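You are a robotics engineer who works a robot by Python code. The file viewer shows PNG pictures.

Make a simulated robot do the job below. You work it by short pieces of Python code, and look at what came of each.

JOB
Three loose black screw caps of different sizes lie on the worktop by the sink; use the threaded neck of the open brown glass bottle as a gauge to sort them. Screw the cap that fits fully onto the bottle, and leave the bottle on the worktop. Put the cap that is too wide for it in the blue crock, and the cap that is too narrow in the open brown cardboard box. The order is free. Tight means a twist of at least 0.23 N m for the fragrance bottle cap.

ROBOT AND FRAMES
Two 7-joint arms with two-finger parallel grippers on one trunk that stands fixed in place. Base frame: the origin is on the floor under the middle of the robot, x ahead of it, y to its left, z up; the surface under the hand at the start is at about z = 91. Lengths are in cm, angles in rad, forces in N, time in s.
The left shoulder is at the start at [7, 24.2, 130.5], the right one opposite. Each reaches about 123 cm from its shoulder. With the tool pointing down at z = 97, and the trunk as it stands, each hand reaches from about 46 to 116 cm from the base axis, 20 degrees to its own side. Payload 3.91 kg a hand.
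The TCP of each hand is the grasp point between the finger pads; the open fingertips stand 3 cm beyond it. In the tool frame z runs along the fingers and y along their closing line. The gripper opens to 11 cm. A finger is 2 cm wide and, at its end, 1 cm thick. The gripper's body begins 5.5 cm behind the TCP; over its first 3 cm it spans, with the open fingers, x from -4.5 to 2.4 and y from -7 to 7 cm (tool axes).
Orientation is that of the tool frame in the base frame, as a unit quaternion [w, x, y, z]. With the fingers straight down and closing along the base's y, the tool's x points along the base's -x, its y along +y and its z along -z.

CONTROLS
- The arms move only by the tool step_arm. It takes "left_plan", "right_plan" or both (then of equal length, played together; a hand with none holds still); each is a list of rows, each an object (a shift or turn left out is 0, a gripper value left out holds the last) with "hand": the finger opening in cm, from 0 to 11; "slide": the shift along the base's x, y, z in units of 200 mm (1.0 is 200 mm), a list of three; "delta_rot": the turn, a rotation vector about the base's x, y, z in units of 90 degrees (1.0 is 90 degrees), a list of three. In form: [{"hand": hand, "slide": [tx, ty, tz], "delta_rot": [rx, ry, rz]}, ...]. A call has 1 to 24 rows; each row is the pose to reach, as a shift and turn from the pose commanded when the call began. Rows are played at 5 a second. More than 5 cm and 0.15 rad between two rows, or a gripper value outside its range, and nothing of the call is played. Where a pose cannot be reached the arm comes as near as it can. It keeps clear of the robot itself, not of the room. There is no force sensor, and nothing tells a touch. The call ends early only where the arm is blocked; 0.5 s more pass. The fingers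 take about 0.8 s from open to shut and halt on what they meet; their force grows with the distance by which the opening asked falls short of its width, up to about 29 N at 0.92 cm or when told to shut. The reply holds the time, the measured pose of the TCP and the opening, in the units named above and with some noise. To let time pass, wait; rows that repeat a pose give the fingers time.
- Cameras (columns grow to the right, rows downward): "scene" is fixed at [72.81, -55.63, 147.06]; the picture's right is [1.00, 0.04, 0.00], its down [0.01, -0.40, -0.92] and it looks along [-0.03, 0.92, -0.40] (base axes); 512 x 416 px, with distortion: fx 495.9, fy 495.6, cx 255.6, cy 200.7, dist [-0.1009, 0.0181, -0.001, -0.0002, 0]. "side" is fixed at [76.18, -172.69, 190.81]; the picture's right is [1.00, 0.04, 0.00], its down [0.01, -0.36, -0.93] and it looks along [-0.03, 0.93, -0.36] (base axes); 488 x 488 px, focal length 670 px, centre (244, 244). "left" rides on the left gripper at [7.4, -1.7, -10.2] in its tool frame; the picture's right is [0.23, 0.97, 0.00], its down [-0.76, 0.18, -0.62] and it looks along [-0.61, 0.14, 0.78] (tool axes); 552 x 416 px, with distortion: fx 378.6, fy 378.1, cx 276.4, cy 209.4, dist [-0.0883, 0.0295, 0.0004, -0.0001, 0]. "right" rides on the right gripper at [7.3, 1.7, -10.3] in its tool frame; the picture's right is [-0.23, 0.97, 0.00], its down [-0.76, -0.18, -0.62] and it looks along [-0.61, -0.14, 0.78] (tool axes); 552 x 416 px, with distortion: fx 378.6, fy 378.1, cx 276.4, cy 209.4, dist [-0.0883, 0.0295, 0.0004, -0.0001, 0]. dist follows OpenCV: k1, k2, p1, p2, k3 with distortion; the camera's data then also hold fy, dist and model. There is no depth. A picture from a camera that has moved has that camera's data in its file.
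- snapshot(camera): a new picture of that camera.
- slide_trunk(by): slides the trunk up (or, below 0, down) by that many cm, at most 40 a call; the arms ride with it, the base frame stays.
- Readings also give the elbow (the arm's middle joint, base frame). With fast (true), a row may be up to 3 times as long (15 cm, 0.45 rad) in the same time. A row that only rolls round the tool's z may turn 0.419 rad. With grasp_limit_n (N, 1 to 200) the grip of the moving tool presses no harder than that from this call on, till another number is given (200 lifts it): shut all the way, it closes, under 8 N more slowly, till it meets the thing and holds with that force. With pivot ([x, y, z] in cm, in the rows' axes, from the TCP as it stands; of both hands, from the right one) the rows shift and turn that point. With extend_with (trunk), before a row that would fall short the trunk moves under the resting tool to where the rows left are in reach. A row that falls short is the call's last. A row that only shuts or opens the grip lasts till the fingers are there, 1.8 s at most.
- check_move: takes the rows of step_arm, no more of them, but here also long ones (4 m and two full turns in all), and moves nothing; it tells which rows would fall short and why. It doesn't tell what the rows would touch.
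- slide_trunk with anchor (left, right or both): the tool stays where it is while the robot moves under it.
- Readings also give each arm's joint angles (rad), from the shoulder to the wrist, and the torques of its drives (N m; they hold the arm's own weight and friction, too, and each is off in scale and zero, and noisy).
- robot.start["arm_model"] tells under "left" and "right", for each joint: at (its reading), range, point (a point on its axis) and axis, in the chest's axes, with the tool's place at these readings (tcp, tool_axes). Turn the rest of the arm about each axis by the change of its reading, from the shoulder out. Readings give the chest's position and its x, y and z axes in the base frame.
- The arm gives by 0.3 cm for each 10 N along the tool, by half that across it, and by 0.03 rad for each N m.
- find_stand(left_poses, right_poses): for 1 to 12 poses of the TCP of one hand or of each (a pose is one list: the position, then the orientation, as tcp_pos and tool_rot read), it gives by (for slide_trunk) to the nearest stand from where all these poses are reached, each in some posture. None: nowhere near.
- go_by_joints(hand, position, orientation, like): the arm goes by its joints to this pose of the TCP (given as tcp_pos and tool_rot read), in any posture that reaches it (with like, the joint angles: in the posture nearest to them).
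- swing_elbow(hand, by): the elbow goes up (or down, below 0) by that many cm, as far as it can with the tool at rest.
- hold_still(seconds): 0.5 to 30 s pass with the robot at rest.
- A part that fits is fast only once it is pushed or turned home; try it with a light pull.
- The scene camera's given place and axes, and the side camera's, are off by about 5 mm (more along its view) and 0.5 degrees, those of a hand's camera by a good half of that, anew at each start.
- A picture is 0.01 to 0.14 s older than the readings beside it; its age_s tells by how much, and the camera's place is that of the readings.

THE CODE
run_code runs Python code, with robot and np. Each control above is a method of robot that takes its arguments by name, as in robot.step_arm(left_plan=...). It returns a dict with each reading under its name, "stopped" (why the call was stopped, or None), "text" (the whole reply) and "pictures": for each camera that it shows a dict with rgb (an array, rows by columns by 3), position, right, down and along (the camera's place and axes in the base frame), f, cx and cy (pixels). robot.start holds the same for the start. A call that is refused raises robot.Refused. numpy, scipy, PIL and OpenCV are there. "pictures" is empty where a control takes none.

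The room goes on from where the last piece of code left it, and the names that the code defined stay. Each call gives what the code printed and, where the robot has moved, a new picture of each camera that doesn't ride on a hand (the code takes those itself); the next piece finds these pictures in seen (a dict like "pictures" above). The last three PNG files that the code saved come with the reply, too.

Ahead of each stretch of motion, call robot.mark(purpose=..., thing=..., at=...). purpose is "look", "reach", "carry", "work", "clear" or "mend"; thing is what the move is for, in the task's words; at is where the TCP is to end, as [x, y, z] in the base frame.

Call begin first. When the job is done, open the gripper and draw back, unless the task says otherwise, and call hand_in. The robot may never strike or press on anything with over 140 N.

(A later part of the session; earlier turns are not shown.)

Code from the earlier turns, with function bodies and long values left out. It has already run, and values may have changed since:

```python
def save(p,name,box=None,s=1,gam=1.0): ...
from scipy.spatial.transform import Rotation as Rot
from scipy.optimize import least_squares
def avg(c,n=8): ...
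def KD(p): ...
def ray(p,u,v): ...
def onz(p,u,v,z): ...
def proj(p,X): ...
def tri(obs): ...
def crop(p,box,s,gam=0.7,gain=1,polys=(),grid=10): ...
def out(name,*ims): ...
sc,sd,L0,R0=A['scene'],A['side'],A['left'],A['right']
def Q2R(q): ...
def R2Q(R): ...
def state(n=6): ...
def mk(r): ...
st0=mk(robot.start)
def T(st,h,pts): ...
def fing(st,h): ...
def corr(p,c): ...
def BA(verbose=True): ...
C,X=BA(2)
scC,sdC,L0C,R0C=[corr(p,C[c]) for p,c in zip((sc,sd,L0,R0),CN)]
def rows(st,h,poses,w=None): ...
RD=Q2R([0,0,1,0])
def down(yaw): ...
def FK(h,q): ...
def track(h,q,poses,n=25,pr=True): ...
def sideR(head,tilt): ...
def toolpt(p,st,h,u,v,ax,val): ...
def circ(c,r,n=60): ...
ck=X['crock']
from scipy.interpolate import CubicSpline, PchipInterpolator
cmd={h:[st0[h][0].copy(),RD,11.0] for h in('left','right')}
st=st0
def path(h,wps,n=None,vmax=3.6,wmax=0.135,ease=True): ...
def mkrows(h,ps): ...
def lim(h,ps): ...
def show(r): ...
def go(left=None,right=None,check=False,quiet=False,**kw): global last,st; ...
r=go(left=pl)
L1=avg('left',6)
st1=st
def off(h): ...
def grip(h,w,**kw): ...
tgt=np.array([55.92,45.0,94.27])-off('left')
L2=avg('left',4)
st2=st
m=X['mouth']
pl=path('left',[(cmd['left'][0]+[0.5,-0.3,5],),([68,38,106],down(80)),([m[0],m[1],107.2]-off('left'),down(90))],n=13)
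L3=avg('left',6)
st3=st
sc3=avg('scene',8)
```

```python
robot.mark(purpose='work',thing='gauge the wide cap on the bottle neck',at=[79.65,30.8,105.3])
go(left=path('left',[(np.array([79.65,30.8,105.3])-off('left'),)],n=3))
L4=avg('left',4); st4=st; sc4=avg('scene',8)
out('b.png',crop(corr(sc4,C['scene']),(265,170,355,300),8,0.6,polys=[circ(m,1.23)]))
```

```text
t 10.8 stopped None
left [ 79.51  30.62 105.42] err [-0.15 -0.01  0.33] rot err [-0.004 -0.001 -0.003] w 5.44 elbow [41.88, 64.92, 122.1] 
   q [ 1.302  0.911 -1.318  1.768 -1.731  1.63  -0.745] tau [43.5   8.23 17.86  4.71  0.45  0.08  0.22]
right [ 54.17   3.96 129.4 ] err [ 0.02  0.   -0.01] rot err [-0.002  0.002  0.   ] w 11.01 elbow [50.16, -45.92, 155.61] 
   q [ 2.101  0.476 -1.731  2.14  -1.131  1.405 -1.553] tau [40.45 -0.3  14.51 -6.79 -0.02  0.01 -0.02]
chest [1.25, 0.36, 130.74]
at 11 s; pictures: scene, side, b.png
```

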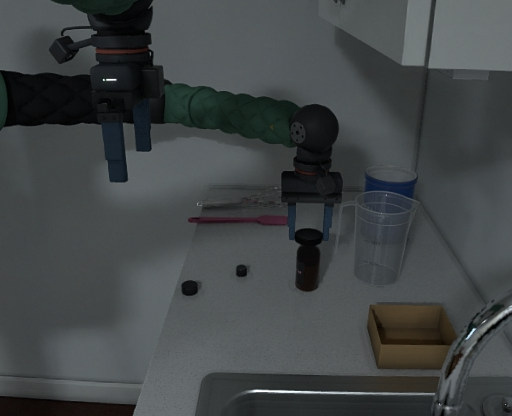

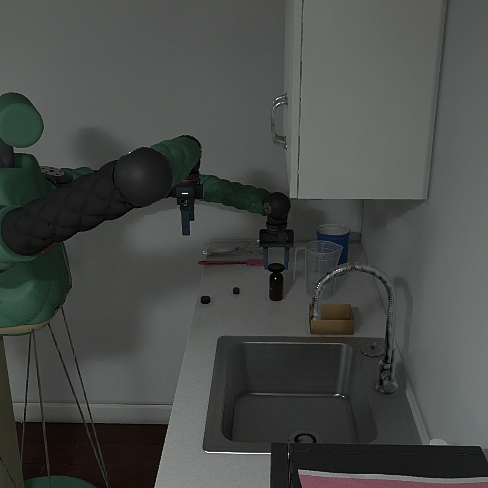

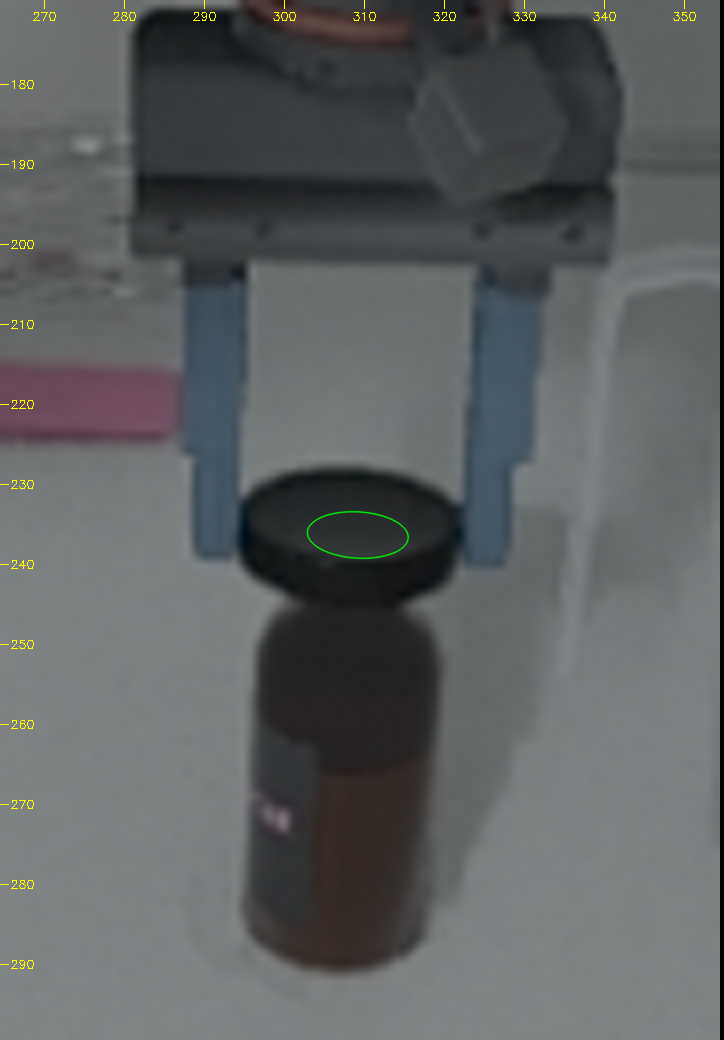

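```python
ck=np.array([100.1,55.4,107.0]); sm=X['small']
pl=path('left',[([79.7,31.0,108.5],),([81,39,113],),([90,51,113.2],),([ck[0],ck[1]-0.1,112],)],n=15)
pr=path('right',[([61,22,112],down(32),6.5),([sm[0],sm[1],100],down(55),4.5)],n=15)
go(left=pl,right=pr,check=True)
robot.mark(purpose='carry',thing='cap that is too wide, to the blue crock',at=[ck[0],ck[1],102.6])
go(left=pl,right=pr)
L5=avg('left',6); R5=avg('right',6); st5=st; sc5=avg('scene',6)
out('a.png',crop(corr(L5,C['left']),(0,0,552,416),2,0.7,polys=[circ(ck,6.1),circ(ck,5.5)],grid=20))
out('b.png',crop(corr(R5,C['right']),(100,0,452,260),3,0.7,polys=[circ(sm,1.05),circ([sm[0],sm[1],91],1.1)],grid=20))
out('c.png',crop(corr(sc5,C['scene']),(340,40,470,230),5,0.6,polys=[circ(ck,6.1)]))
```

```text
{'left': (15, 3.38, 0.0), 'right': (15, 3.36, 0.073)} every row is in reach
t 15.5 stopped None
left [ 99.99  55.23 112.11] err [-0.11 -0.07  0.11] rot err [0.    0.003 0.003] w 5.44 elbow [48.89, 58.44, 127.46] 
   q [ 1.471  0.75  -1.304  0.923 -1.759  1.676 -1.415] tau [55.5   4.13 12.31  4.05  0.42  0.08  0.27]
right [65.88 34.98 99.89] err [ 0.01 -0.01 -0.11] rot err [-0.005  0.002 -0.002] w 4.51 elbow [60.05, -13.54, 133.91] 
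   q [ 1.651 -0.134 -1.868  1.452 -1.459  1.276 -2.541] tau [49.61  2.23 16.92 -2.92  0.02 -0.06  0.03]
chest [1.54, 0.62, 130.67]
at 16 s; pictures: scene, side, a.png, b.png, c.png
```

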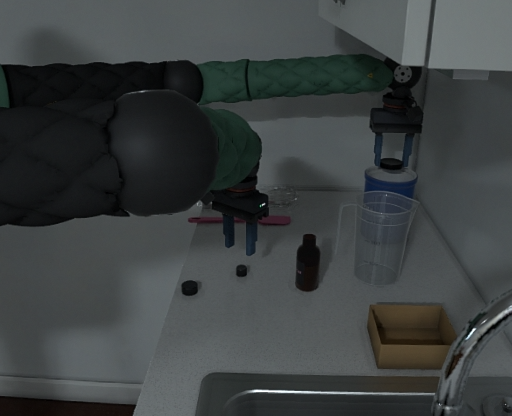

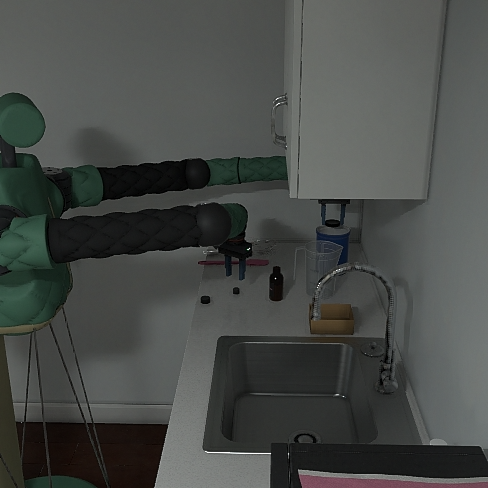

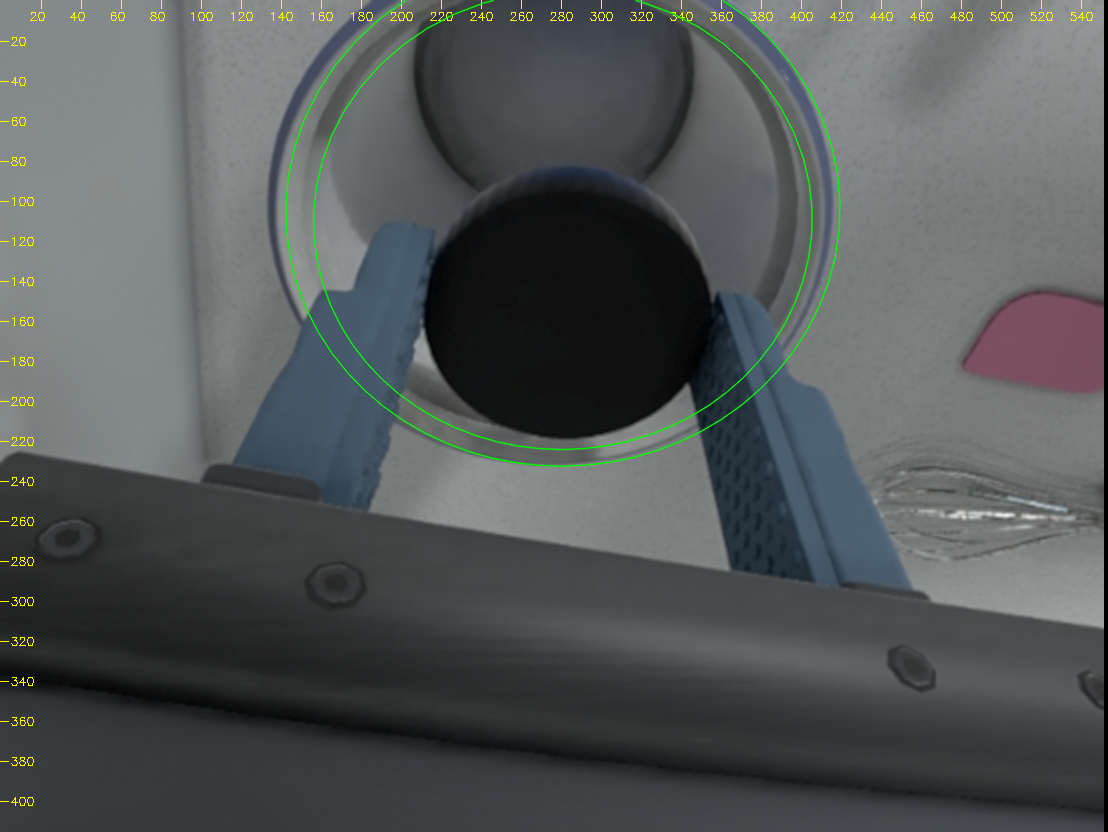

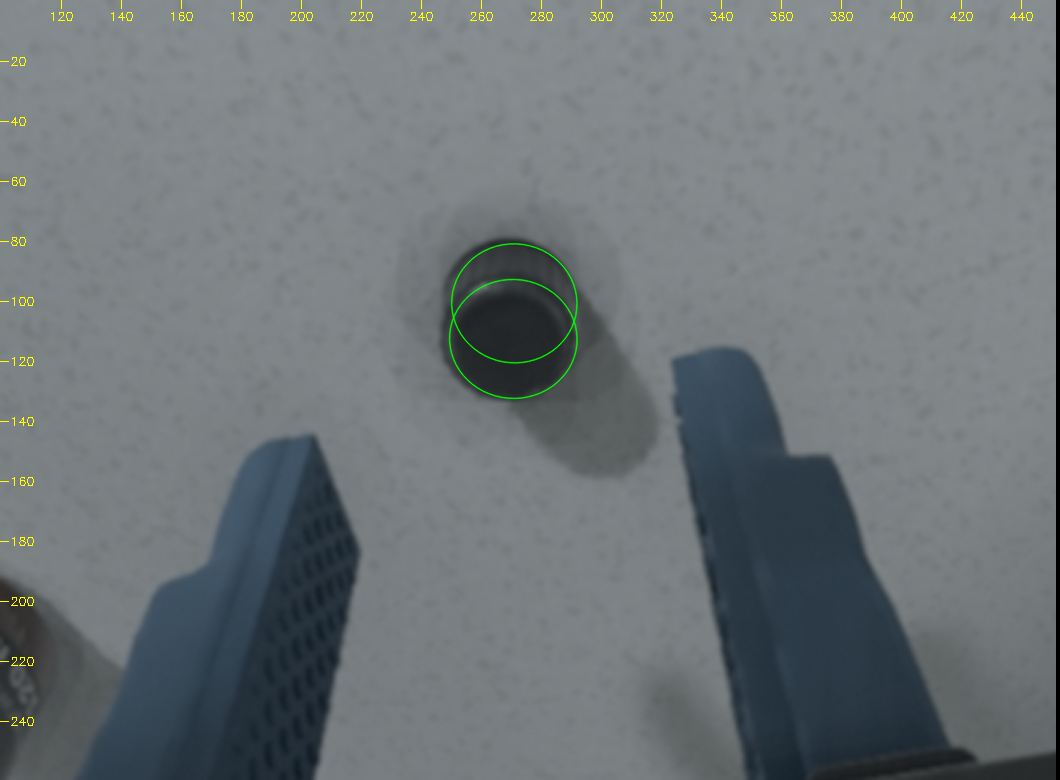

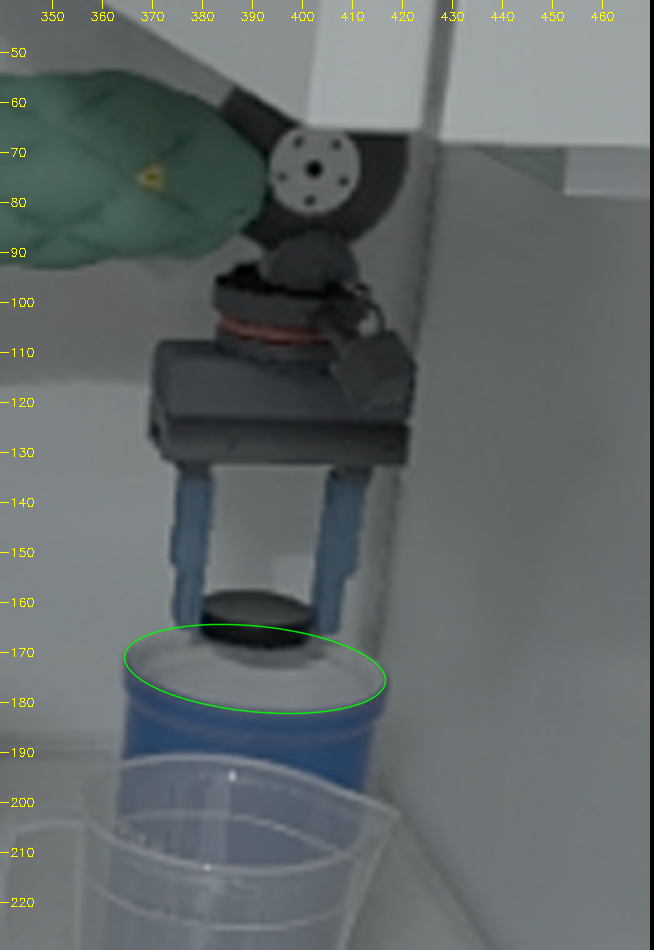

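```python
R5C=corr(R5,C['right']); a=onz(R5C,269.3,99,91); b=onz(R5C,269,112.7,92.75); print(a,b)
smp=(a+b)/2
pl=path('left',[(np.array([100.33,55.3,109])-off('left'),),(np.array([100.33,55.3,102.5])-off('left'),)],n=7)
pr=path('right',[(np.array([smp[0],smp[1],94.4])-off('right'),None,4.0)],n=7)
go(left=pl,right=pr)
L6=avg('left',2)
out('a.png',crop(corr(L6,C['left']),(0,0,552,416),1.5,0.7,grid=40))
assert not last['stopped']
robot.mark(purpose='reach',thing='cap that is too narrow (the wide cap is let go in the crock)',at=[smp[0],smp[1],94.4])
go(left=[(cmd['left'][0],cmd['left'][1],6.05)],right=[(cmd['right'][0],cmd['right'][1],0)],grasp_limit_n=15)
L7=avg('left',3); R7=avg('right',6); st7=st
out('b.png',crop(corr(L7,C['left']),(0,0,552,416),1.5,0.7,grid=40),crop(corr(R7,C['right']),(180,60,380,260),3,0.7,grid=20))
```

```text
[65.83478309 34.84676007 91.        ] [65.82898753 34.85584347 92.75      ]
t 17.6 stopped None
left [100.36  55.32 102.5 ] err [-0.08 -0.05  0.11] rot err [0.    0.003 0.003] w 5.44 elbow [48.86, 57.57, 123.53] 
   q [ 1.372  0.733 -1.318  0.887 -1.768  1.56  -1.433] tau [54.89  7.24 12.72  4.21  0.48  0.07  0.2 ]
right [65.65 34.8  94.51] err [-0.17 -0.06  0.  ] rot err [-0.004 -0.005  0.   ] w 4.03 elbow [60.18, -12.86, 131.08] 
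   q [ 1.593 -0.15  -1.92   1.424 -1.508  1.223 -2.539] tau [49.19  1.39 16.21 -1.86  0.03 -0.08  0.08]
chest [1.55, 0.78, 131.17]
t 18.8 stopped None
left [100.4   55.28 102.51] err [-0.04 -0.09  0.12] rot err [0.    0.003 0.003] w 6.0 elbow [49.15, 57.88, 123.57] 
   q [ 1.374  0.731 -1.318  0.885 -1.768  1.562 -1.433] tau [55.49  8.11 12.97  4.1   0.43  0.19  0.27]
right [65.78 34.83 94.4 ] err [-0.04 -0.03 -0.11] rot err [ 0.     0.    -0.001] w 2.31 elbow [59.8, -12.91, 131.19] 
   q [ 1.592 -0.148 -1.918  1.422 -1.506  1.223 -2.545] tau [49.91  0.31 16.7  -1.76  0.03 -0.04  0.1 ]
chest [1.56, 0.79, 131.17]
at 19 s; pictures: scene, side, a.png, b.png
```

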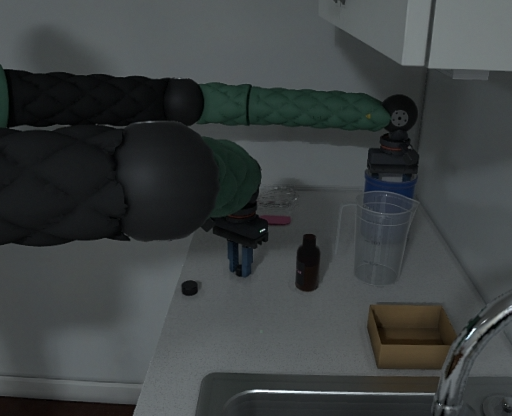

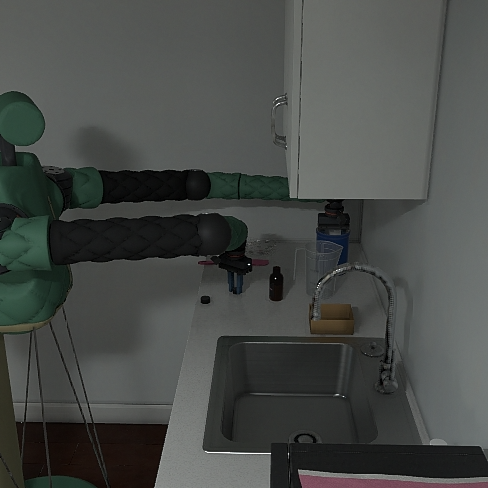

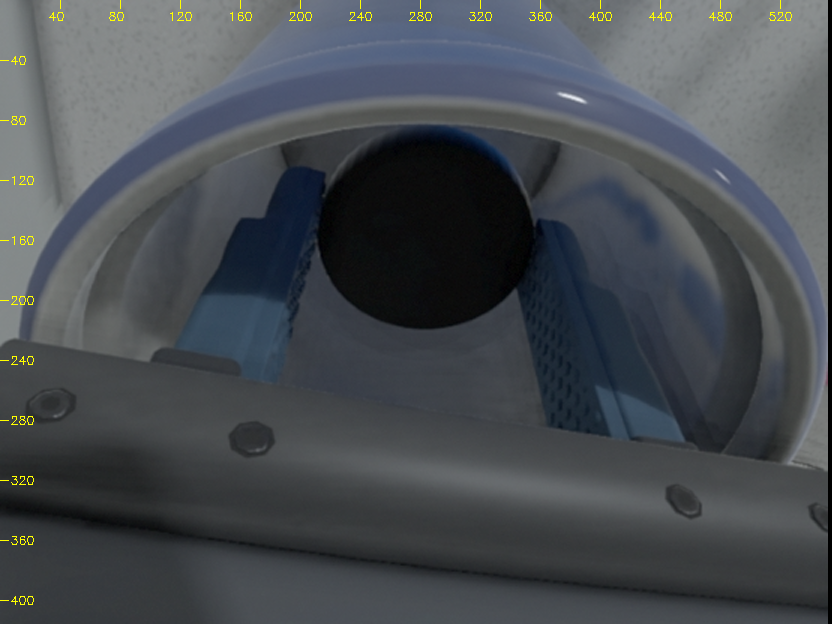

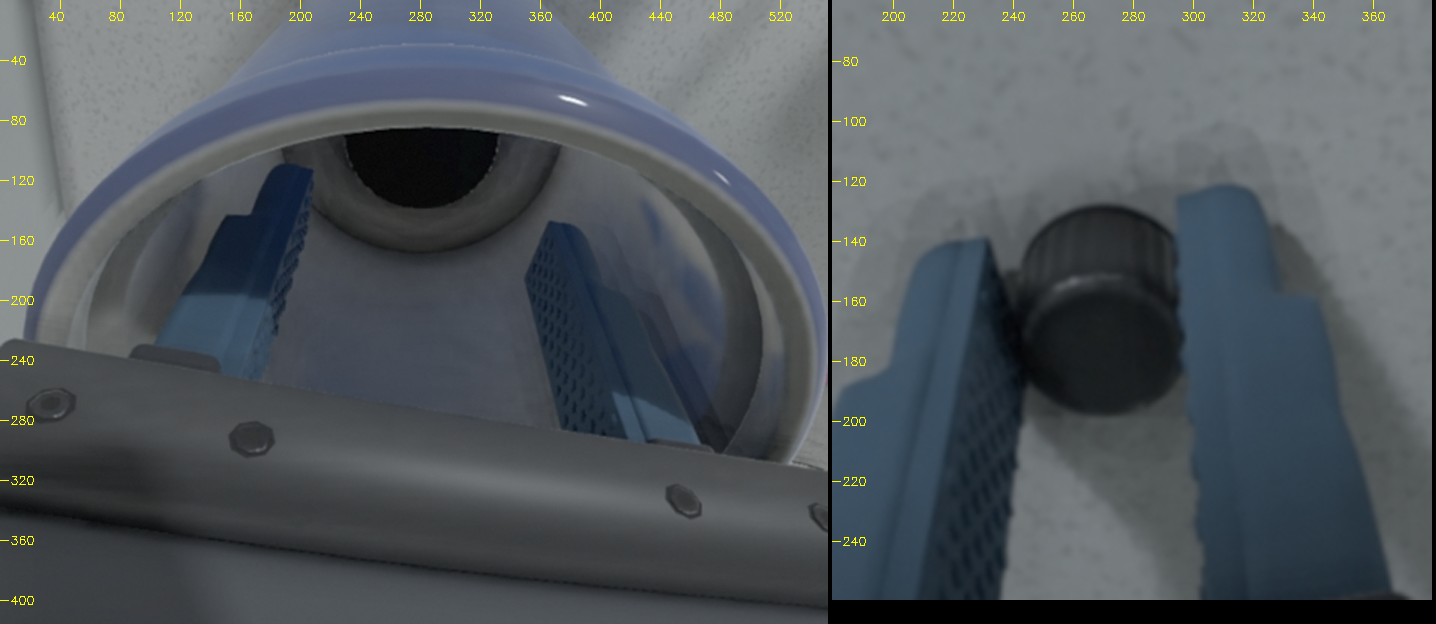

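```python
RH=sideR(-60,17); zH=RH.apply([0,0,1]); print(zH)
lp=cmd['left'][0]
wl=[([lp[0],lp[1],110],down(90),6.05),([97,55.3,113.5],down(92),6.2),([86,54,113],sideR(-80,70),6.6),([73,49,106],sideR(-65,35),7.0)]
track('left',st['left_q'],wl+[(np.array([79.6,30.75,95.6])-8*zH,RH),(np.array([79.6,30.75,95.6]),RH)])
pl=path('left',wl,n=18)
pr=path('right',[(cmd['right'][0]+[0.2,0,5],),([71,33.2,107],),([m[0],m[1],108.3],)],n=14)
go(left=pl,right=pr,check=True)
for a,b in zip(pl,pr+[pr[-1]]*4): print(a[0].round(1),b[0].round(1))
```

```text
[ 0.47815238 -0.82818421 -0.2923717 ]
left [100.44  55.37 110.  ] [ 1.45  0.7  -1.31  0.81 -1.76  1.64 -1.48] elbow [ 50.  56. 126.]
left [ 97.   55.3 113.5] [ 1.46  0.79 -1.3   0.99 -1.74  1.69 -1.36] elbow [ 47.  60. 127.]
left [ 86.  54. 113.] [ 1.29  1.05 -1.14  1.35 -1.43  1.57 -1.11] elbow [ 36.  70. 124.]
left [ 73.  49. 106.] [ 0.87  1.37 -1.02  1.76 -0.87  0.87 -1.15] elbow [ 19.  77. 123.]
left [75.77478098 37.3754737  97.93897364] [ 0.65  1.2  -0.94  1.77 -0.62  0.54 -1.43] elbow [ 22.  74. 114.]
left [79.6  30.75 95.6 ] [ 0.74  1.08 -1.04  1.72 -0.73  0.48 -1.35] elbow [ 28.  70. 111.]
{'left': (18, 2.79, 0.096), 'right': (18, 2.18, 0.0)} every row is in reach
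[100.4  55.4 103.4] [65.8 34.9 95.2]
[100.4  55.4 105.5] [65.9 34.9 96.7]
[100.4  55.4 108. ] [66.  34.9 98.6]
[100.4  55.4 110.2] [ 66.1  34.8 100.3]
[ 98.9  55.3 112.6] [ 66.8  34.6 102.3]
[ 96.6  55.3 113.5] [ 67.9  34.3 104.1]
[ 94.2  55.1 113.5] [ 69.2  33.8 105.7]
[ 91.5  54.8 113.4] [ 70.5  33.3 106.8]
[ 88.8  54.5 113.2] [ 71.9  32.9 107.3]
[ 86.4  54.1 113. ] [ 73.5  32.5 107.7]
[ 84.2  53.6 112.7] [ 75.3  31.9 108. ]
[ 82.1  53.1 112.2] [ 77.3  31.4 108.2]
[ 80.1  52.4 111.3] [ 78.8  31.  108.3]
[ 78.2  51.7 110.3] [ 79.6  30.8 108.3]
[ 76.4  50.9 109. ] [ 79.6  30.8 108.3]
[ 74.7  50.  107.7] [ 79.6  30.8 108.3]
[ 73.5  49.3 106.5] [ 79.6  30.8 108.3]
[ 73.  49. 106.] [ 79.6  30.8 108.3]
at 19 s; pictures: scene, side
```

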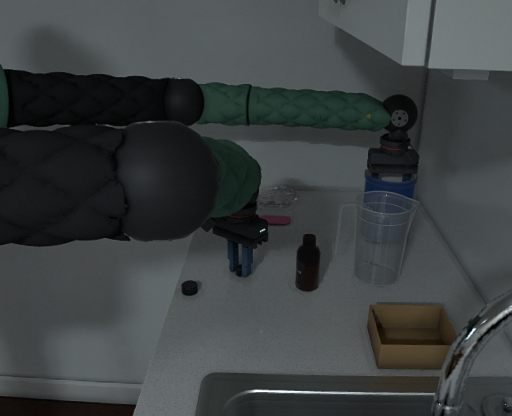

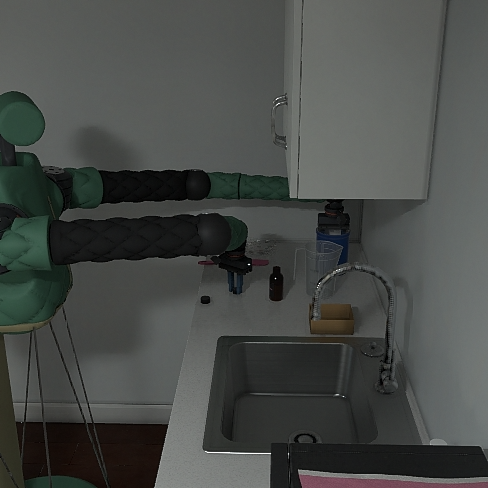

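```python
wl=[([lp[0],lp[1],110.5],down(90),6.05),([97,55.3,113.5],down(92),6.2),([86,53,113],sideR(-80,68),6.6),([73.5,45,103.5],sideR(-62,28),7.0)]
pl=path('left',wl,n=18)
pr=path('right',[(cmd['right'][0]+[0.2,0,5],),([71,33.2,107],),([m[0],m[1],108.3],)],n=18)
robot.mark(purpose='carry',thing='cap that is too narrow, to the bottle neck as gauge',at=[m[0],m[1],108.3])
go(left=pl,right=pr)
L8=avg('left',6); R8=avg('right',8); st8=st; sc8=avg('scene',8)
out('a.png',crop(corr(L8,C['left']),(0,0,552,416),2,0.7,polys=[circ(m,1.23),circ([m[0],m[1],91.2],2.25)],grid=20))
out('b.png',crop(corr(R8,C['right']),(190,10,350,220),5,0.6,polys=[circ(m,1.23),circ([m[0],m[1],91.2],2.25)],grid=10),crop(corr(sc8,C['scene']),(280,180,345,300),8,0.6,polys=[circ(m,1.23)]))
```

```text
t 23.3 stopped None
left [ 73.27  44.91 103.64] err [-0.23 -0.09  0.14] rot err [0.001 0.    0.005] w 7.02 elbow [18.29, 76.53, 122.71] 
   q [ 0.785  1.367 -1.012  1.833 -0.778  0.675 -1.216] tau [27.35 30.4  17.43  4.54  0.64 -0.03  0.36]
right [ 79.44  30.69 108.25] err [-0.15 -0.06 -0.05] rot err [-0.003  0.001 -0.001] w 2.3 elbow [60.36, -15.97, 136.57] 
   q [ 1.691 -0.087 -1.806  1.216 -1.377  1.379 -2.829] tau [54.47  2.96 15.52 -3.97  0.12  0.12  0.  ]
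chest [1.12, 0.8, 131.1]
at 23 s; pictures: scene, side, a.png, b.png
```

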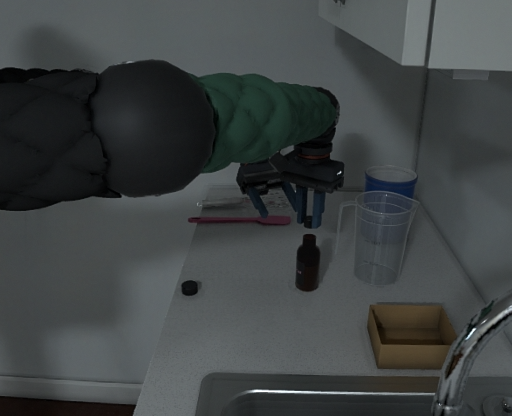

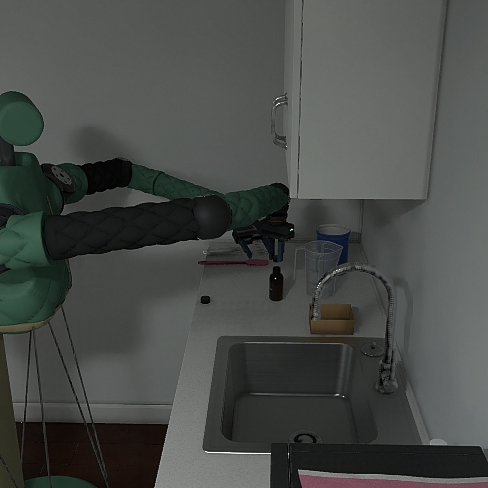

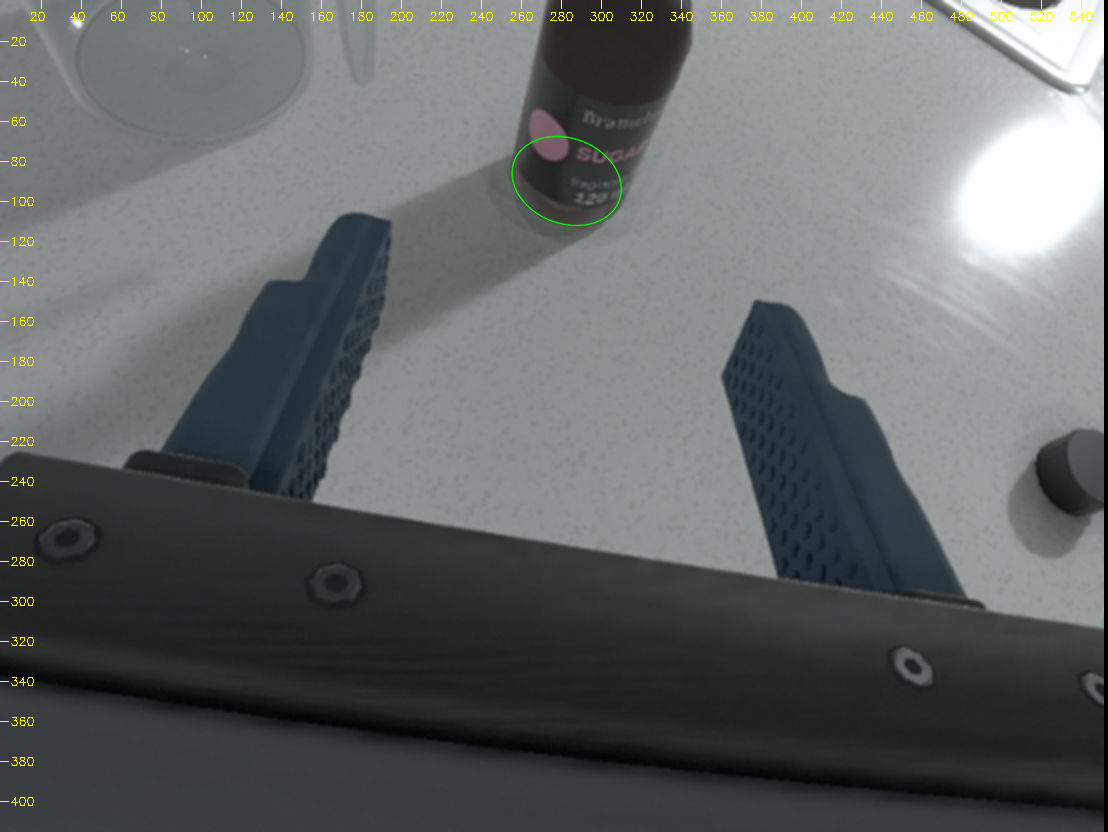

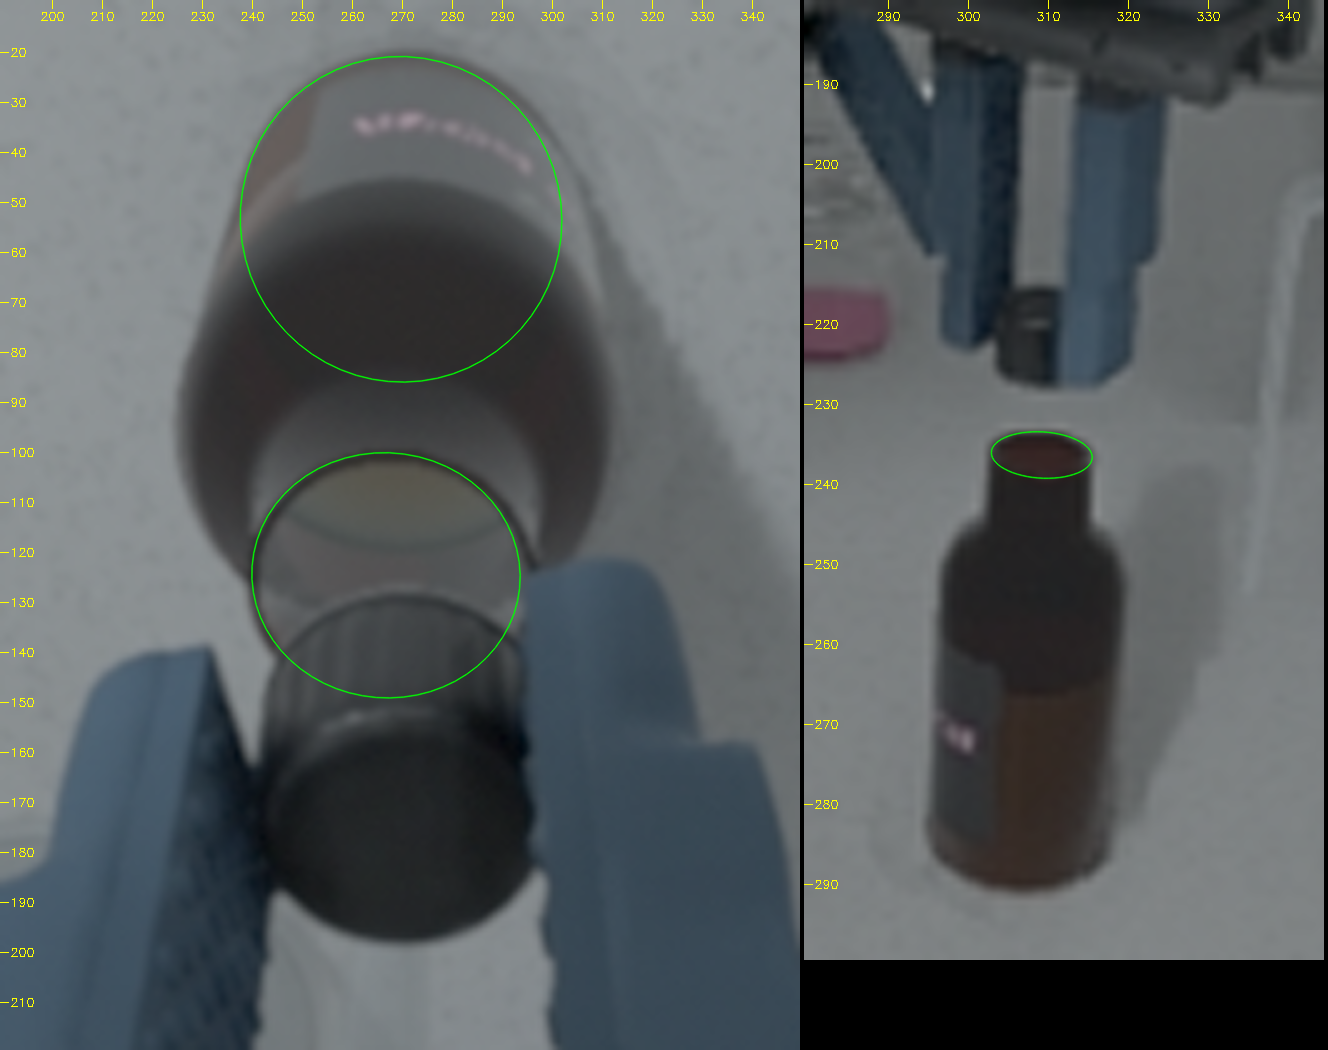

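```python
def fitcirc(p,pts,z):
    W=np.array([onz(p,u,v,z)[:2] for u,v in pts])
    s=least_squares(lambda x:np.linalg.norm(W-x[:2],axis=1)-x[2],[*W.mean(0),1.3]); return s.x.round(3),s.fun.round(3)
R8C=corr(R8,C['right'])
mp=[(239,124),(242.7,111),(251.5,103.3),(267,99.7),(283,104),(292.5,112.5),(297,122),(242,137)]
for z in(102.2,102.46,102.7): print(z,fitcirc(R8C,mp,z))
capb=[(243.3,150),(248,138),(257,131),(270,128.3),(284,131.3),(293,138.5)]
print(fitcirc(R8C,capb,st8['right'][0][2]-3.4),st8['right'][0])
robot.mark(purpose='work',thing='gauge the narrow cap on the bottle neck',at=[79.6,30.8,106.05])
go(right=path('right',[(np.array([79.58,30.8,106.05])-off('right'),)],n=4))
R9=avg('right',8); st9=st; sc9=avg('scene',8)
out('b.png',crop(corr(R9,C['right']),(190,10,350,220),5,0.6,polys=[circ(m,1.33)],grid=10),crop(corr(sc9,C['scene']),(280,180,345,300),8,0.6))
```

```text
102.2 (array([79.705, 30.915,  1.354]), array([-0.009,  0.03 ,  0.016, -0.018, -0.023, -0.007,  0.027, -0.016]))
102.46 (array([79.607, 30.835,  1.332]), array([-0.009,  0.03 ,  0.015, -0.017, -0.023, -0.007,  0.026, -0.016]))
102.7 (array([79.516, 30.761,  1.312]), array([-0.009,  0.029,  0.015, -0.017, -0.022, -0.006,  0.026, -0.015]))
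(array([79.509, 30.949,  1.118]), array([-0.004,  0.006,  0.004, -0.009,  0.001,  0.002])) [ 79.44  30.69 108.25]
t 24.5 stopped None
left [ 73.27  44.91 103.64] err [-0.23 -0.09  0.14] rot err [0.001 0.    0.005] w 7.02 elbow [18.37, 76.44, 122.78] 
   q [ 0.785  1.368 -1.012  1.833 -0.778  0.675 -1.216] tau [25.54 30.7  17.83  4.67  1.08 -0.15  0.09]
right [ 79.7   30.84 106.08] err [-0.03 -0.02 -0.02] rot err [-0.003  0.001 -0.001] w 2.3 elbow [60.19, -15.38, 135.48] 
   q [ 1.669 -0.094 -1.819  1.203 -1.391  1.363 -2.834] tau [54.68  3.19 15.71 -2.94 -0.03 -0.1   0.1 ]
chest [1.14, 0.81, 131.1]
at 24 s; pictures: scene, side, b.png
```

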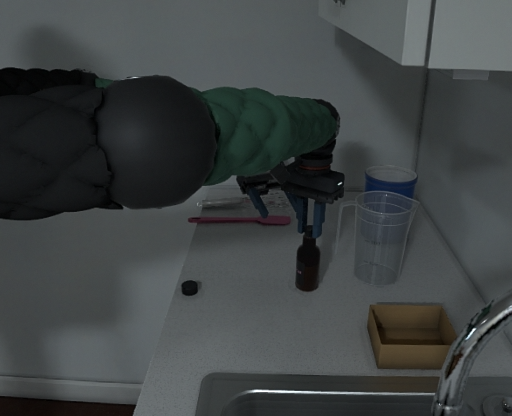

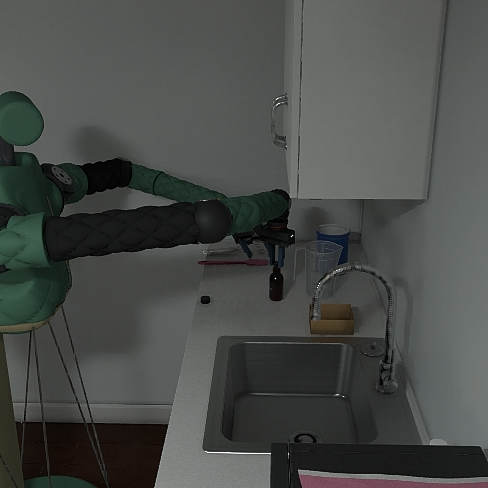

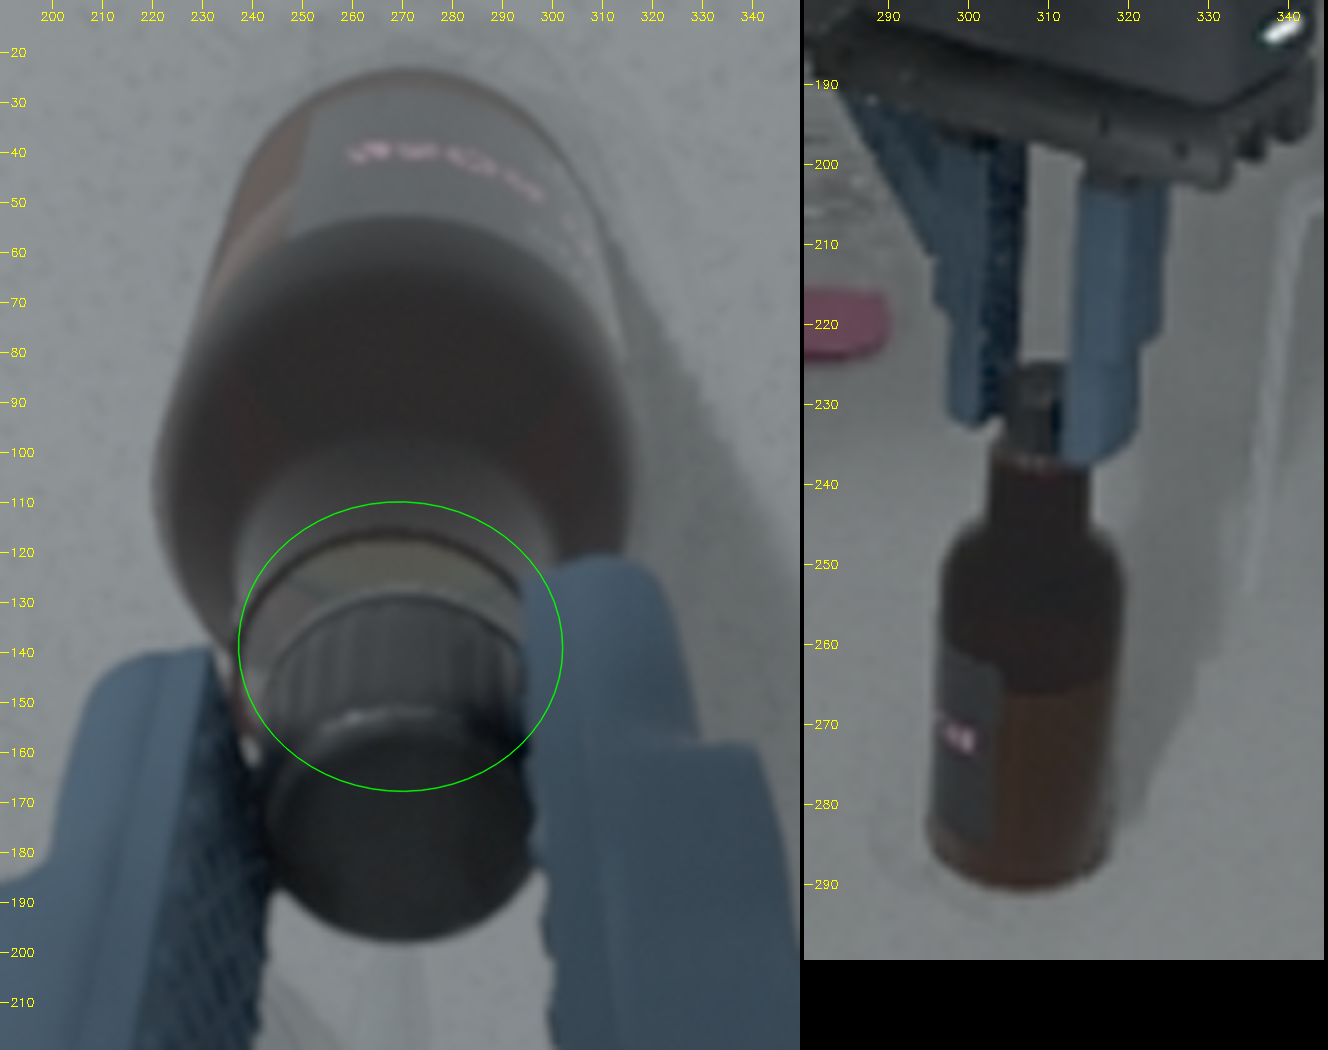

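```python
def mount(p,st,h):
    Ri=st[h][1].inv(); M=np.array([p['right'],p['down'],p['along']]).T
    return Ri.apply(p['position']-st[h][0]).round(3),(Ri*Rot.from_matrix(M)).as_rotvec().round(4)
for p,s in((R0,st0),(R5,st5),(R7,st7),(R8,st8),(R9,st9)): print(mount(p,s,'right'))
for p,s in((L0,st0),(L1,st1),(L2,st2),(L3,st3),(L4,st4),(L5,st5),(L8,st8)): print(mount(p,s,'left'))
for i in range(4):
    p=robot.snapshot(camera='right')['pictures']['right']; print(p['position'],p['along'])
R9C=corr(R9,C['right'])
mp9=[(236.5,140),(239,131),(246,122),(256,116.7),(268,115),(282,118),(293,126),(236.5,152)]
for z in(102.2,102.46,102.7): print(z,fitcirc(R9C,mp9,z))
print(fitcirc(R9C,capb,st9['right'][0][2]-3.4),st9['right'][0])
```

```text
(array([  7.27 ,   1.7  , -10.183]), array([-0.4785, -0.6031,  1.7227]))
(array([  7.51 ,   1.732, -10.283]), array([-0.4803, -0.6013,  1.7248]))
(array([  7.321,   1.69 , -10.32 ]), array([-0.4775, -0.6004,  1.7232]))
(array([  7.278,   1.755, -10.252]), array([-0.481 , -0.6016,  1.7233]))
(array([  7.259,   1.658, -10.402]), array([-0.4794, -0.6012,  1.7226]))
(array([  7.38 ,  -1.78 , -10.152]), array([-0.5668, -0.4511,  1.2862]))
(array([  7.476,  -1.861, -10.168]), array([-0.5669, -0.4507,  1.2884]))
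(array([  7.461,  -1.806, -10.25 ]), array([-0.5673, -0.4525,  1.288 ]))
(array([  7.634,  -1.642, -10.198]), array([-0.5643, -0.4501,  1.2888]))
(array([ 7.478, -1.725, -9.996]), array([-0.566 , -0.4508,  1.2876]))
(array([  7.435,  -1.84 , -10.205]), array([-0.5672, -0.4526,  1.2866]))
(array([  7.228,  -1.757, -10.127]), array([-0.5692, -0.4497,  1.2859]))
[ 74.18  25.88 116.5 ] [ 0.4626  0.4144 -0.7838]
[ 74.18  25.88 116.5 ] [ 0.4626  0.4144 -0.7838]
[ 74.18  25.88 116.5 ] [ 0.4626  0.4144 -0.7838]
[ 74.18  25.88 116.5 ] [ 0.4626  0.4144 -0.7838]
102.2 (array([79.915, 30.941,  1.365]), array([-0.03 , -0.009,  0.013,  0.009,  0.001,  0.   , -0.006,  0.022]))
102.46 (array([79.805, 30.851,  1.34 ]), array([-0.029, -0.009,  0.012,  0.009,  0.001,  0.   , -0.006,  0.022]))
102.7 (array([79.704, 30.768,  1.317]), array([-0.029, -0.009,  0.012,  0.009,  0.001,  0.   , -0.006,  0.022]))
(array([79.919, 31.095,  1.13 ]), array([-0.004,  0.006,  0.004, -0.009,  0.001,  0.002])) [ 79.7   30.84 106.08]
at 24 s; pictures: none, as the robot has not moved
```

```python
MT={'right':(np.array([7.32,1.70,-10.29]),Rot.from_rotvec([-0.4793,-0.6015,1.7233])),'left':(np.array([7.43,-1.75,-10.17]),Rot.from_rotvec([-0.5669,-0.4511,1.2875]))}
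def hc(p,st,h):
    q=dict(p); q['position']=T(st,h,MT[h][0]); q['right'],q['down'],q['along']=(st[h][1]*MT[h][1]).as_matrix().T; return q
def hcc(p,st,h): return corr(hc(p,st,h),C[h])
for z in(102.3,102.46,102.6): print(z,fitcirc(hcc(R8,st8,'right'),mp,z)[0],fitcirc(hcc(R9,st9,'right'),mp9,z)[0])
bot=np.array([79.64,30.8,95.6])
rp=cmd['right'][0]
pr=path('right',[(rp+[0.3,-0.3,1.8],),([88,21.5,107],down(35)),([95.8,12.8,102.5],down(17)),([96.3,12.3,95.0],down(15))],n=14)
pl=path('left',[(bot-8*zH+[0,0,0.3],RH),(bot-0.3*zH+[0.12,0.05,-0.1],RH)],n=11)
pl=[tuple(cmd['left'])]*3+pl
go(left=pl,right=pr,check=True)
robot.mark(purpose='carry',thing='cap that is too narrow, to the cardboard box',at=[96.3,12.3,95.0])
go(left=pl,right=pr)
L10=avg('left',6); R10=avg('right',4); st10=st
out('a.png',crop(hcc(L10,st,'left'),(0,0,552,416),2,0.7,polys=[circ([bot[0],bot[1],z],2.28) for z in(91.2,95.6,98.5)],grid=20))
out('b.png',crop(hcc(R10,st,'right'),(0,0,552,416),2,0.7,grid=20))
```

```text
102.3 [79.702 30.803  1.348] [79.761 30.838  1.345]
102.46 [79.641 30.754  1.335] [79.693 30.783  1.33 ]
102.6 [79.588 30.711  1.323] [79.634 30.735  1.316]
{'left': (14, 1.92, 0.039), 'right': (14, 3.4, 0.08)} every row is in reach
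t 27.7 stopped None
left [79.26 31.14 95.83] err [-0.36  0.04  0.24] rot err [ 0.004  0.003 -0.004] w 7.02 elbow [26.65, 70.95, 111.64] 
   q [ 0.728  1.1   -1.026  1.765 -0.754  0.464 -1.325] tau [33.02 27.18 16.77  9.02  0.67 -0.08  0.42]
right [96.09 12.11 94.96] err [-0.21 -0.19 -0.04] rot err [-0.002 -0.002  0.001] w 2.3 elbow [61.08, -22.61, 128.32] 
   q [ 1.55   0.037 -1.911  0.93  -1.389  1.276 -2.531] tau [61.1   1.03 13.08 -3.7  -0.01 -0.15  0.06]
chest [1.41, 0.46, 130.75]
at 28 s; pictures: scene, side, a.png, b.png
```

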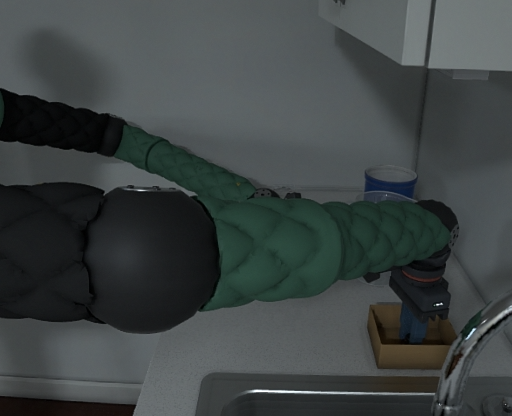

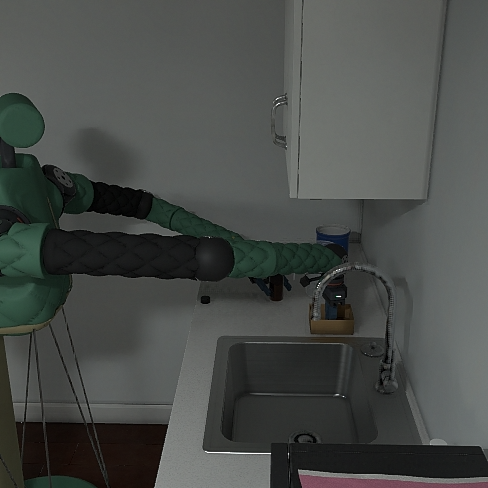

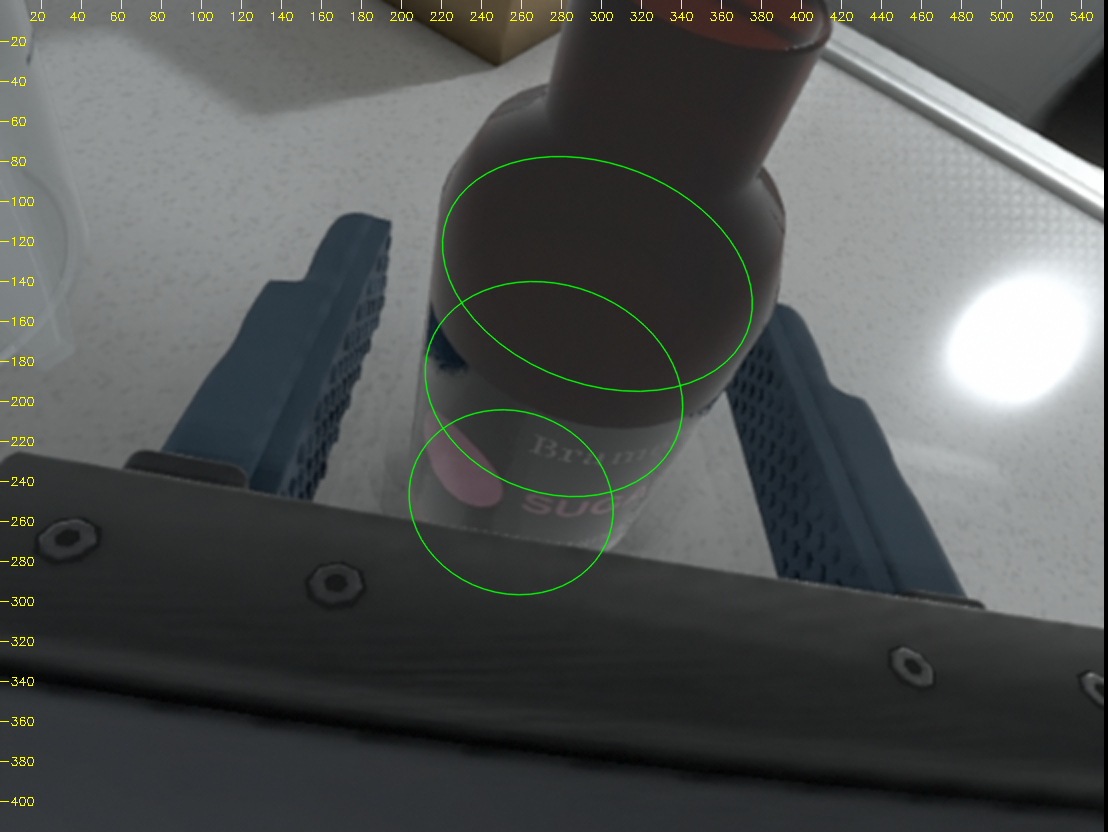

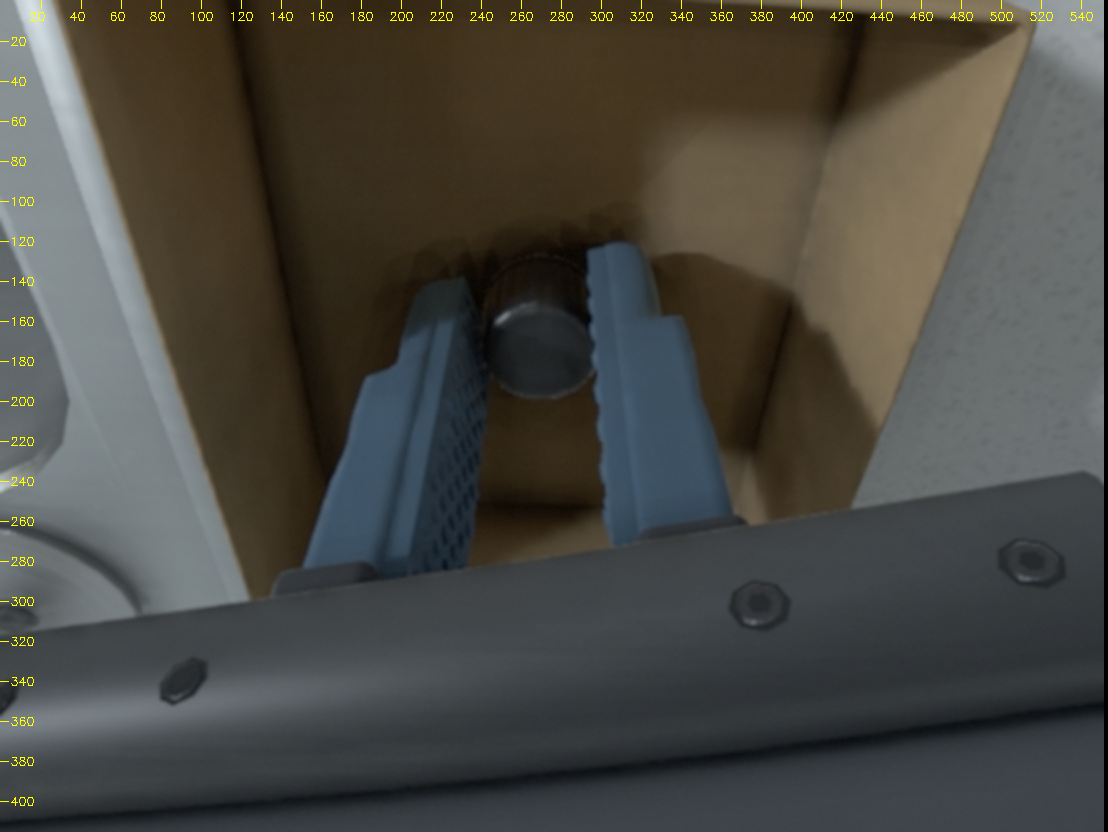

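```python
L10C=hcc(L10,st10,'left')
def fitsil(p,pts,x0):
    def res(x):
        o=[]
        for u,v in pts:
            d=ray(p,u,v)[:2]; d=d/np.linalg.norm(d); w=x[:2]-p['position'][:2]
            o.append(abs(d[0]*w[1]-d[1]*w[0])-x[2])
        return o
    return res
for u,v in [(205,230),(211,180),(217,120),(312,265),(345,220),(375,178),(281,5),(275,40),(398,42),(380,80)]:
    d=st10['left'][1].inv().apply(ray(L10C,u,v)); dw=ray(L10C,u,v)[:2]; dw/=np.linalg.norm(dw); w=bot[:2]-L10C['position'][:2]
    print(u,v,round(dw[0]*w[1]-dw[1]*w[0],3))
print(st10['left'][1].inv().apply(bot-st10['left'][0]))
out('a.png',crop(L10C,(190,0,430,280),4,0.55,polys=[circ([bot[0],bot[1],102.46],1.33)],grid=10))
```

```text
205 230 -2.314
211 180 -2.327
217 120 -2.378
312 265 2.431
345 220 2.475
375 178 2.491
281 5 -1.368
275 40 -1.315
398 42 1.28
380 80 1.32
[-0.07593044 -0.16127329  0.53021269]
at 28 s; pictures: a.png
```

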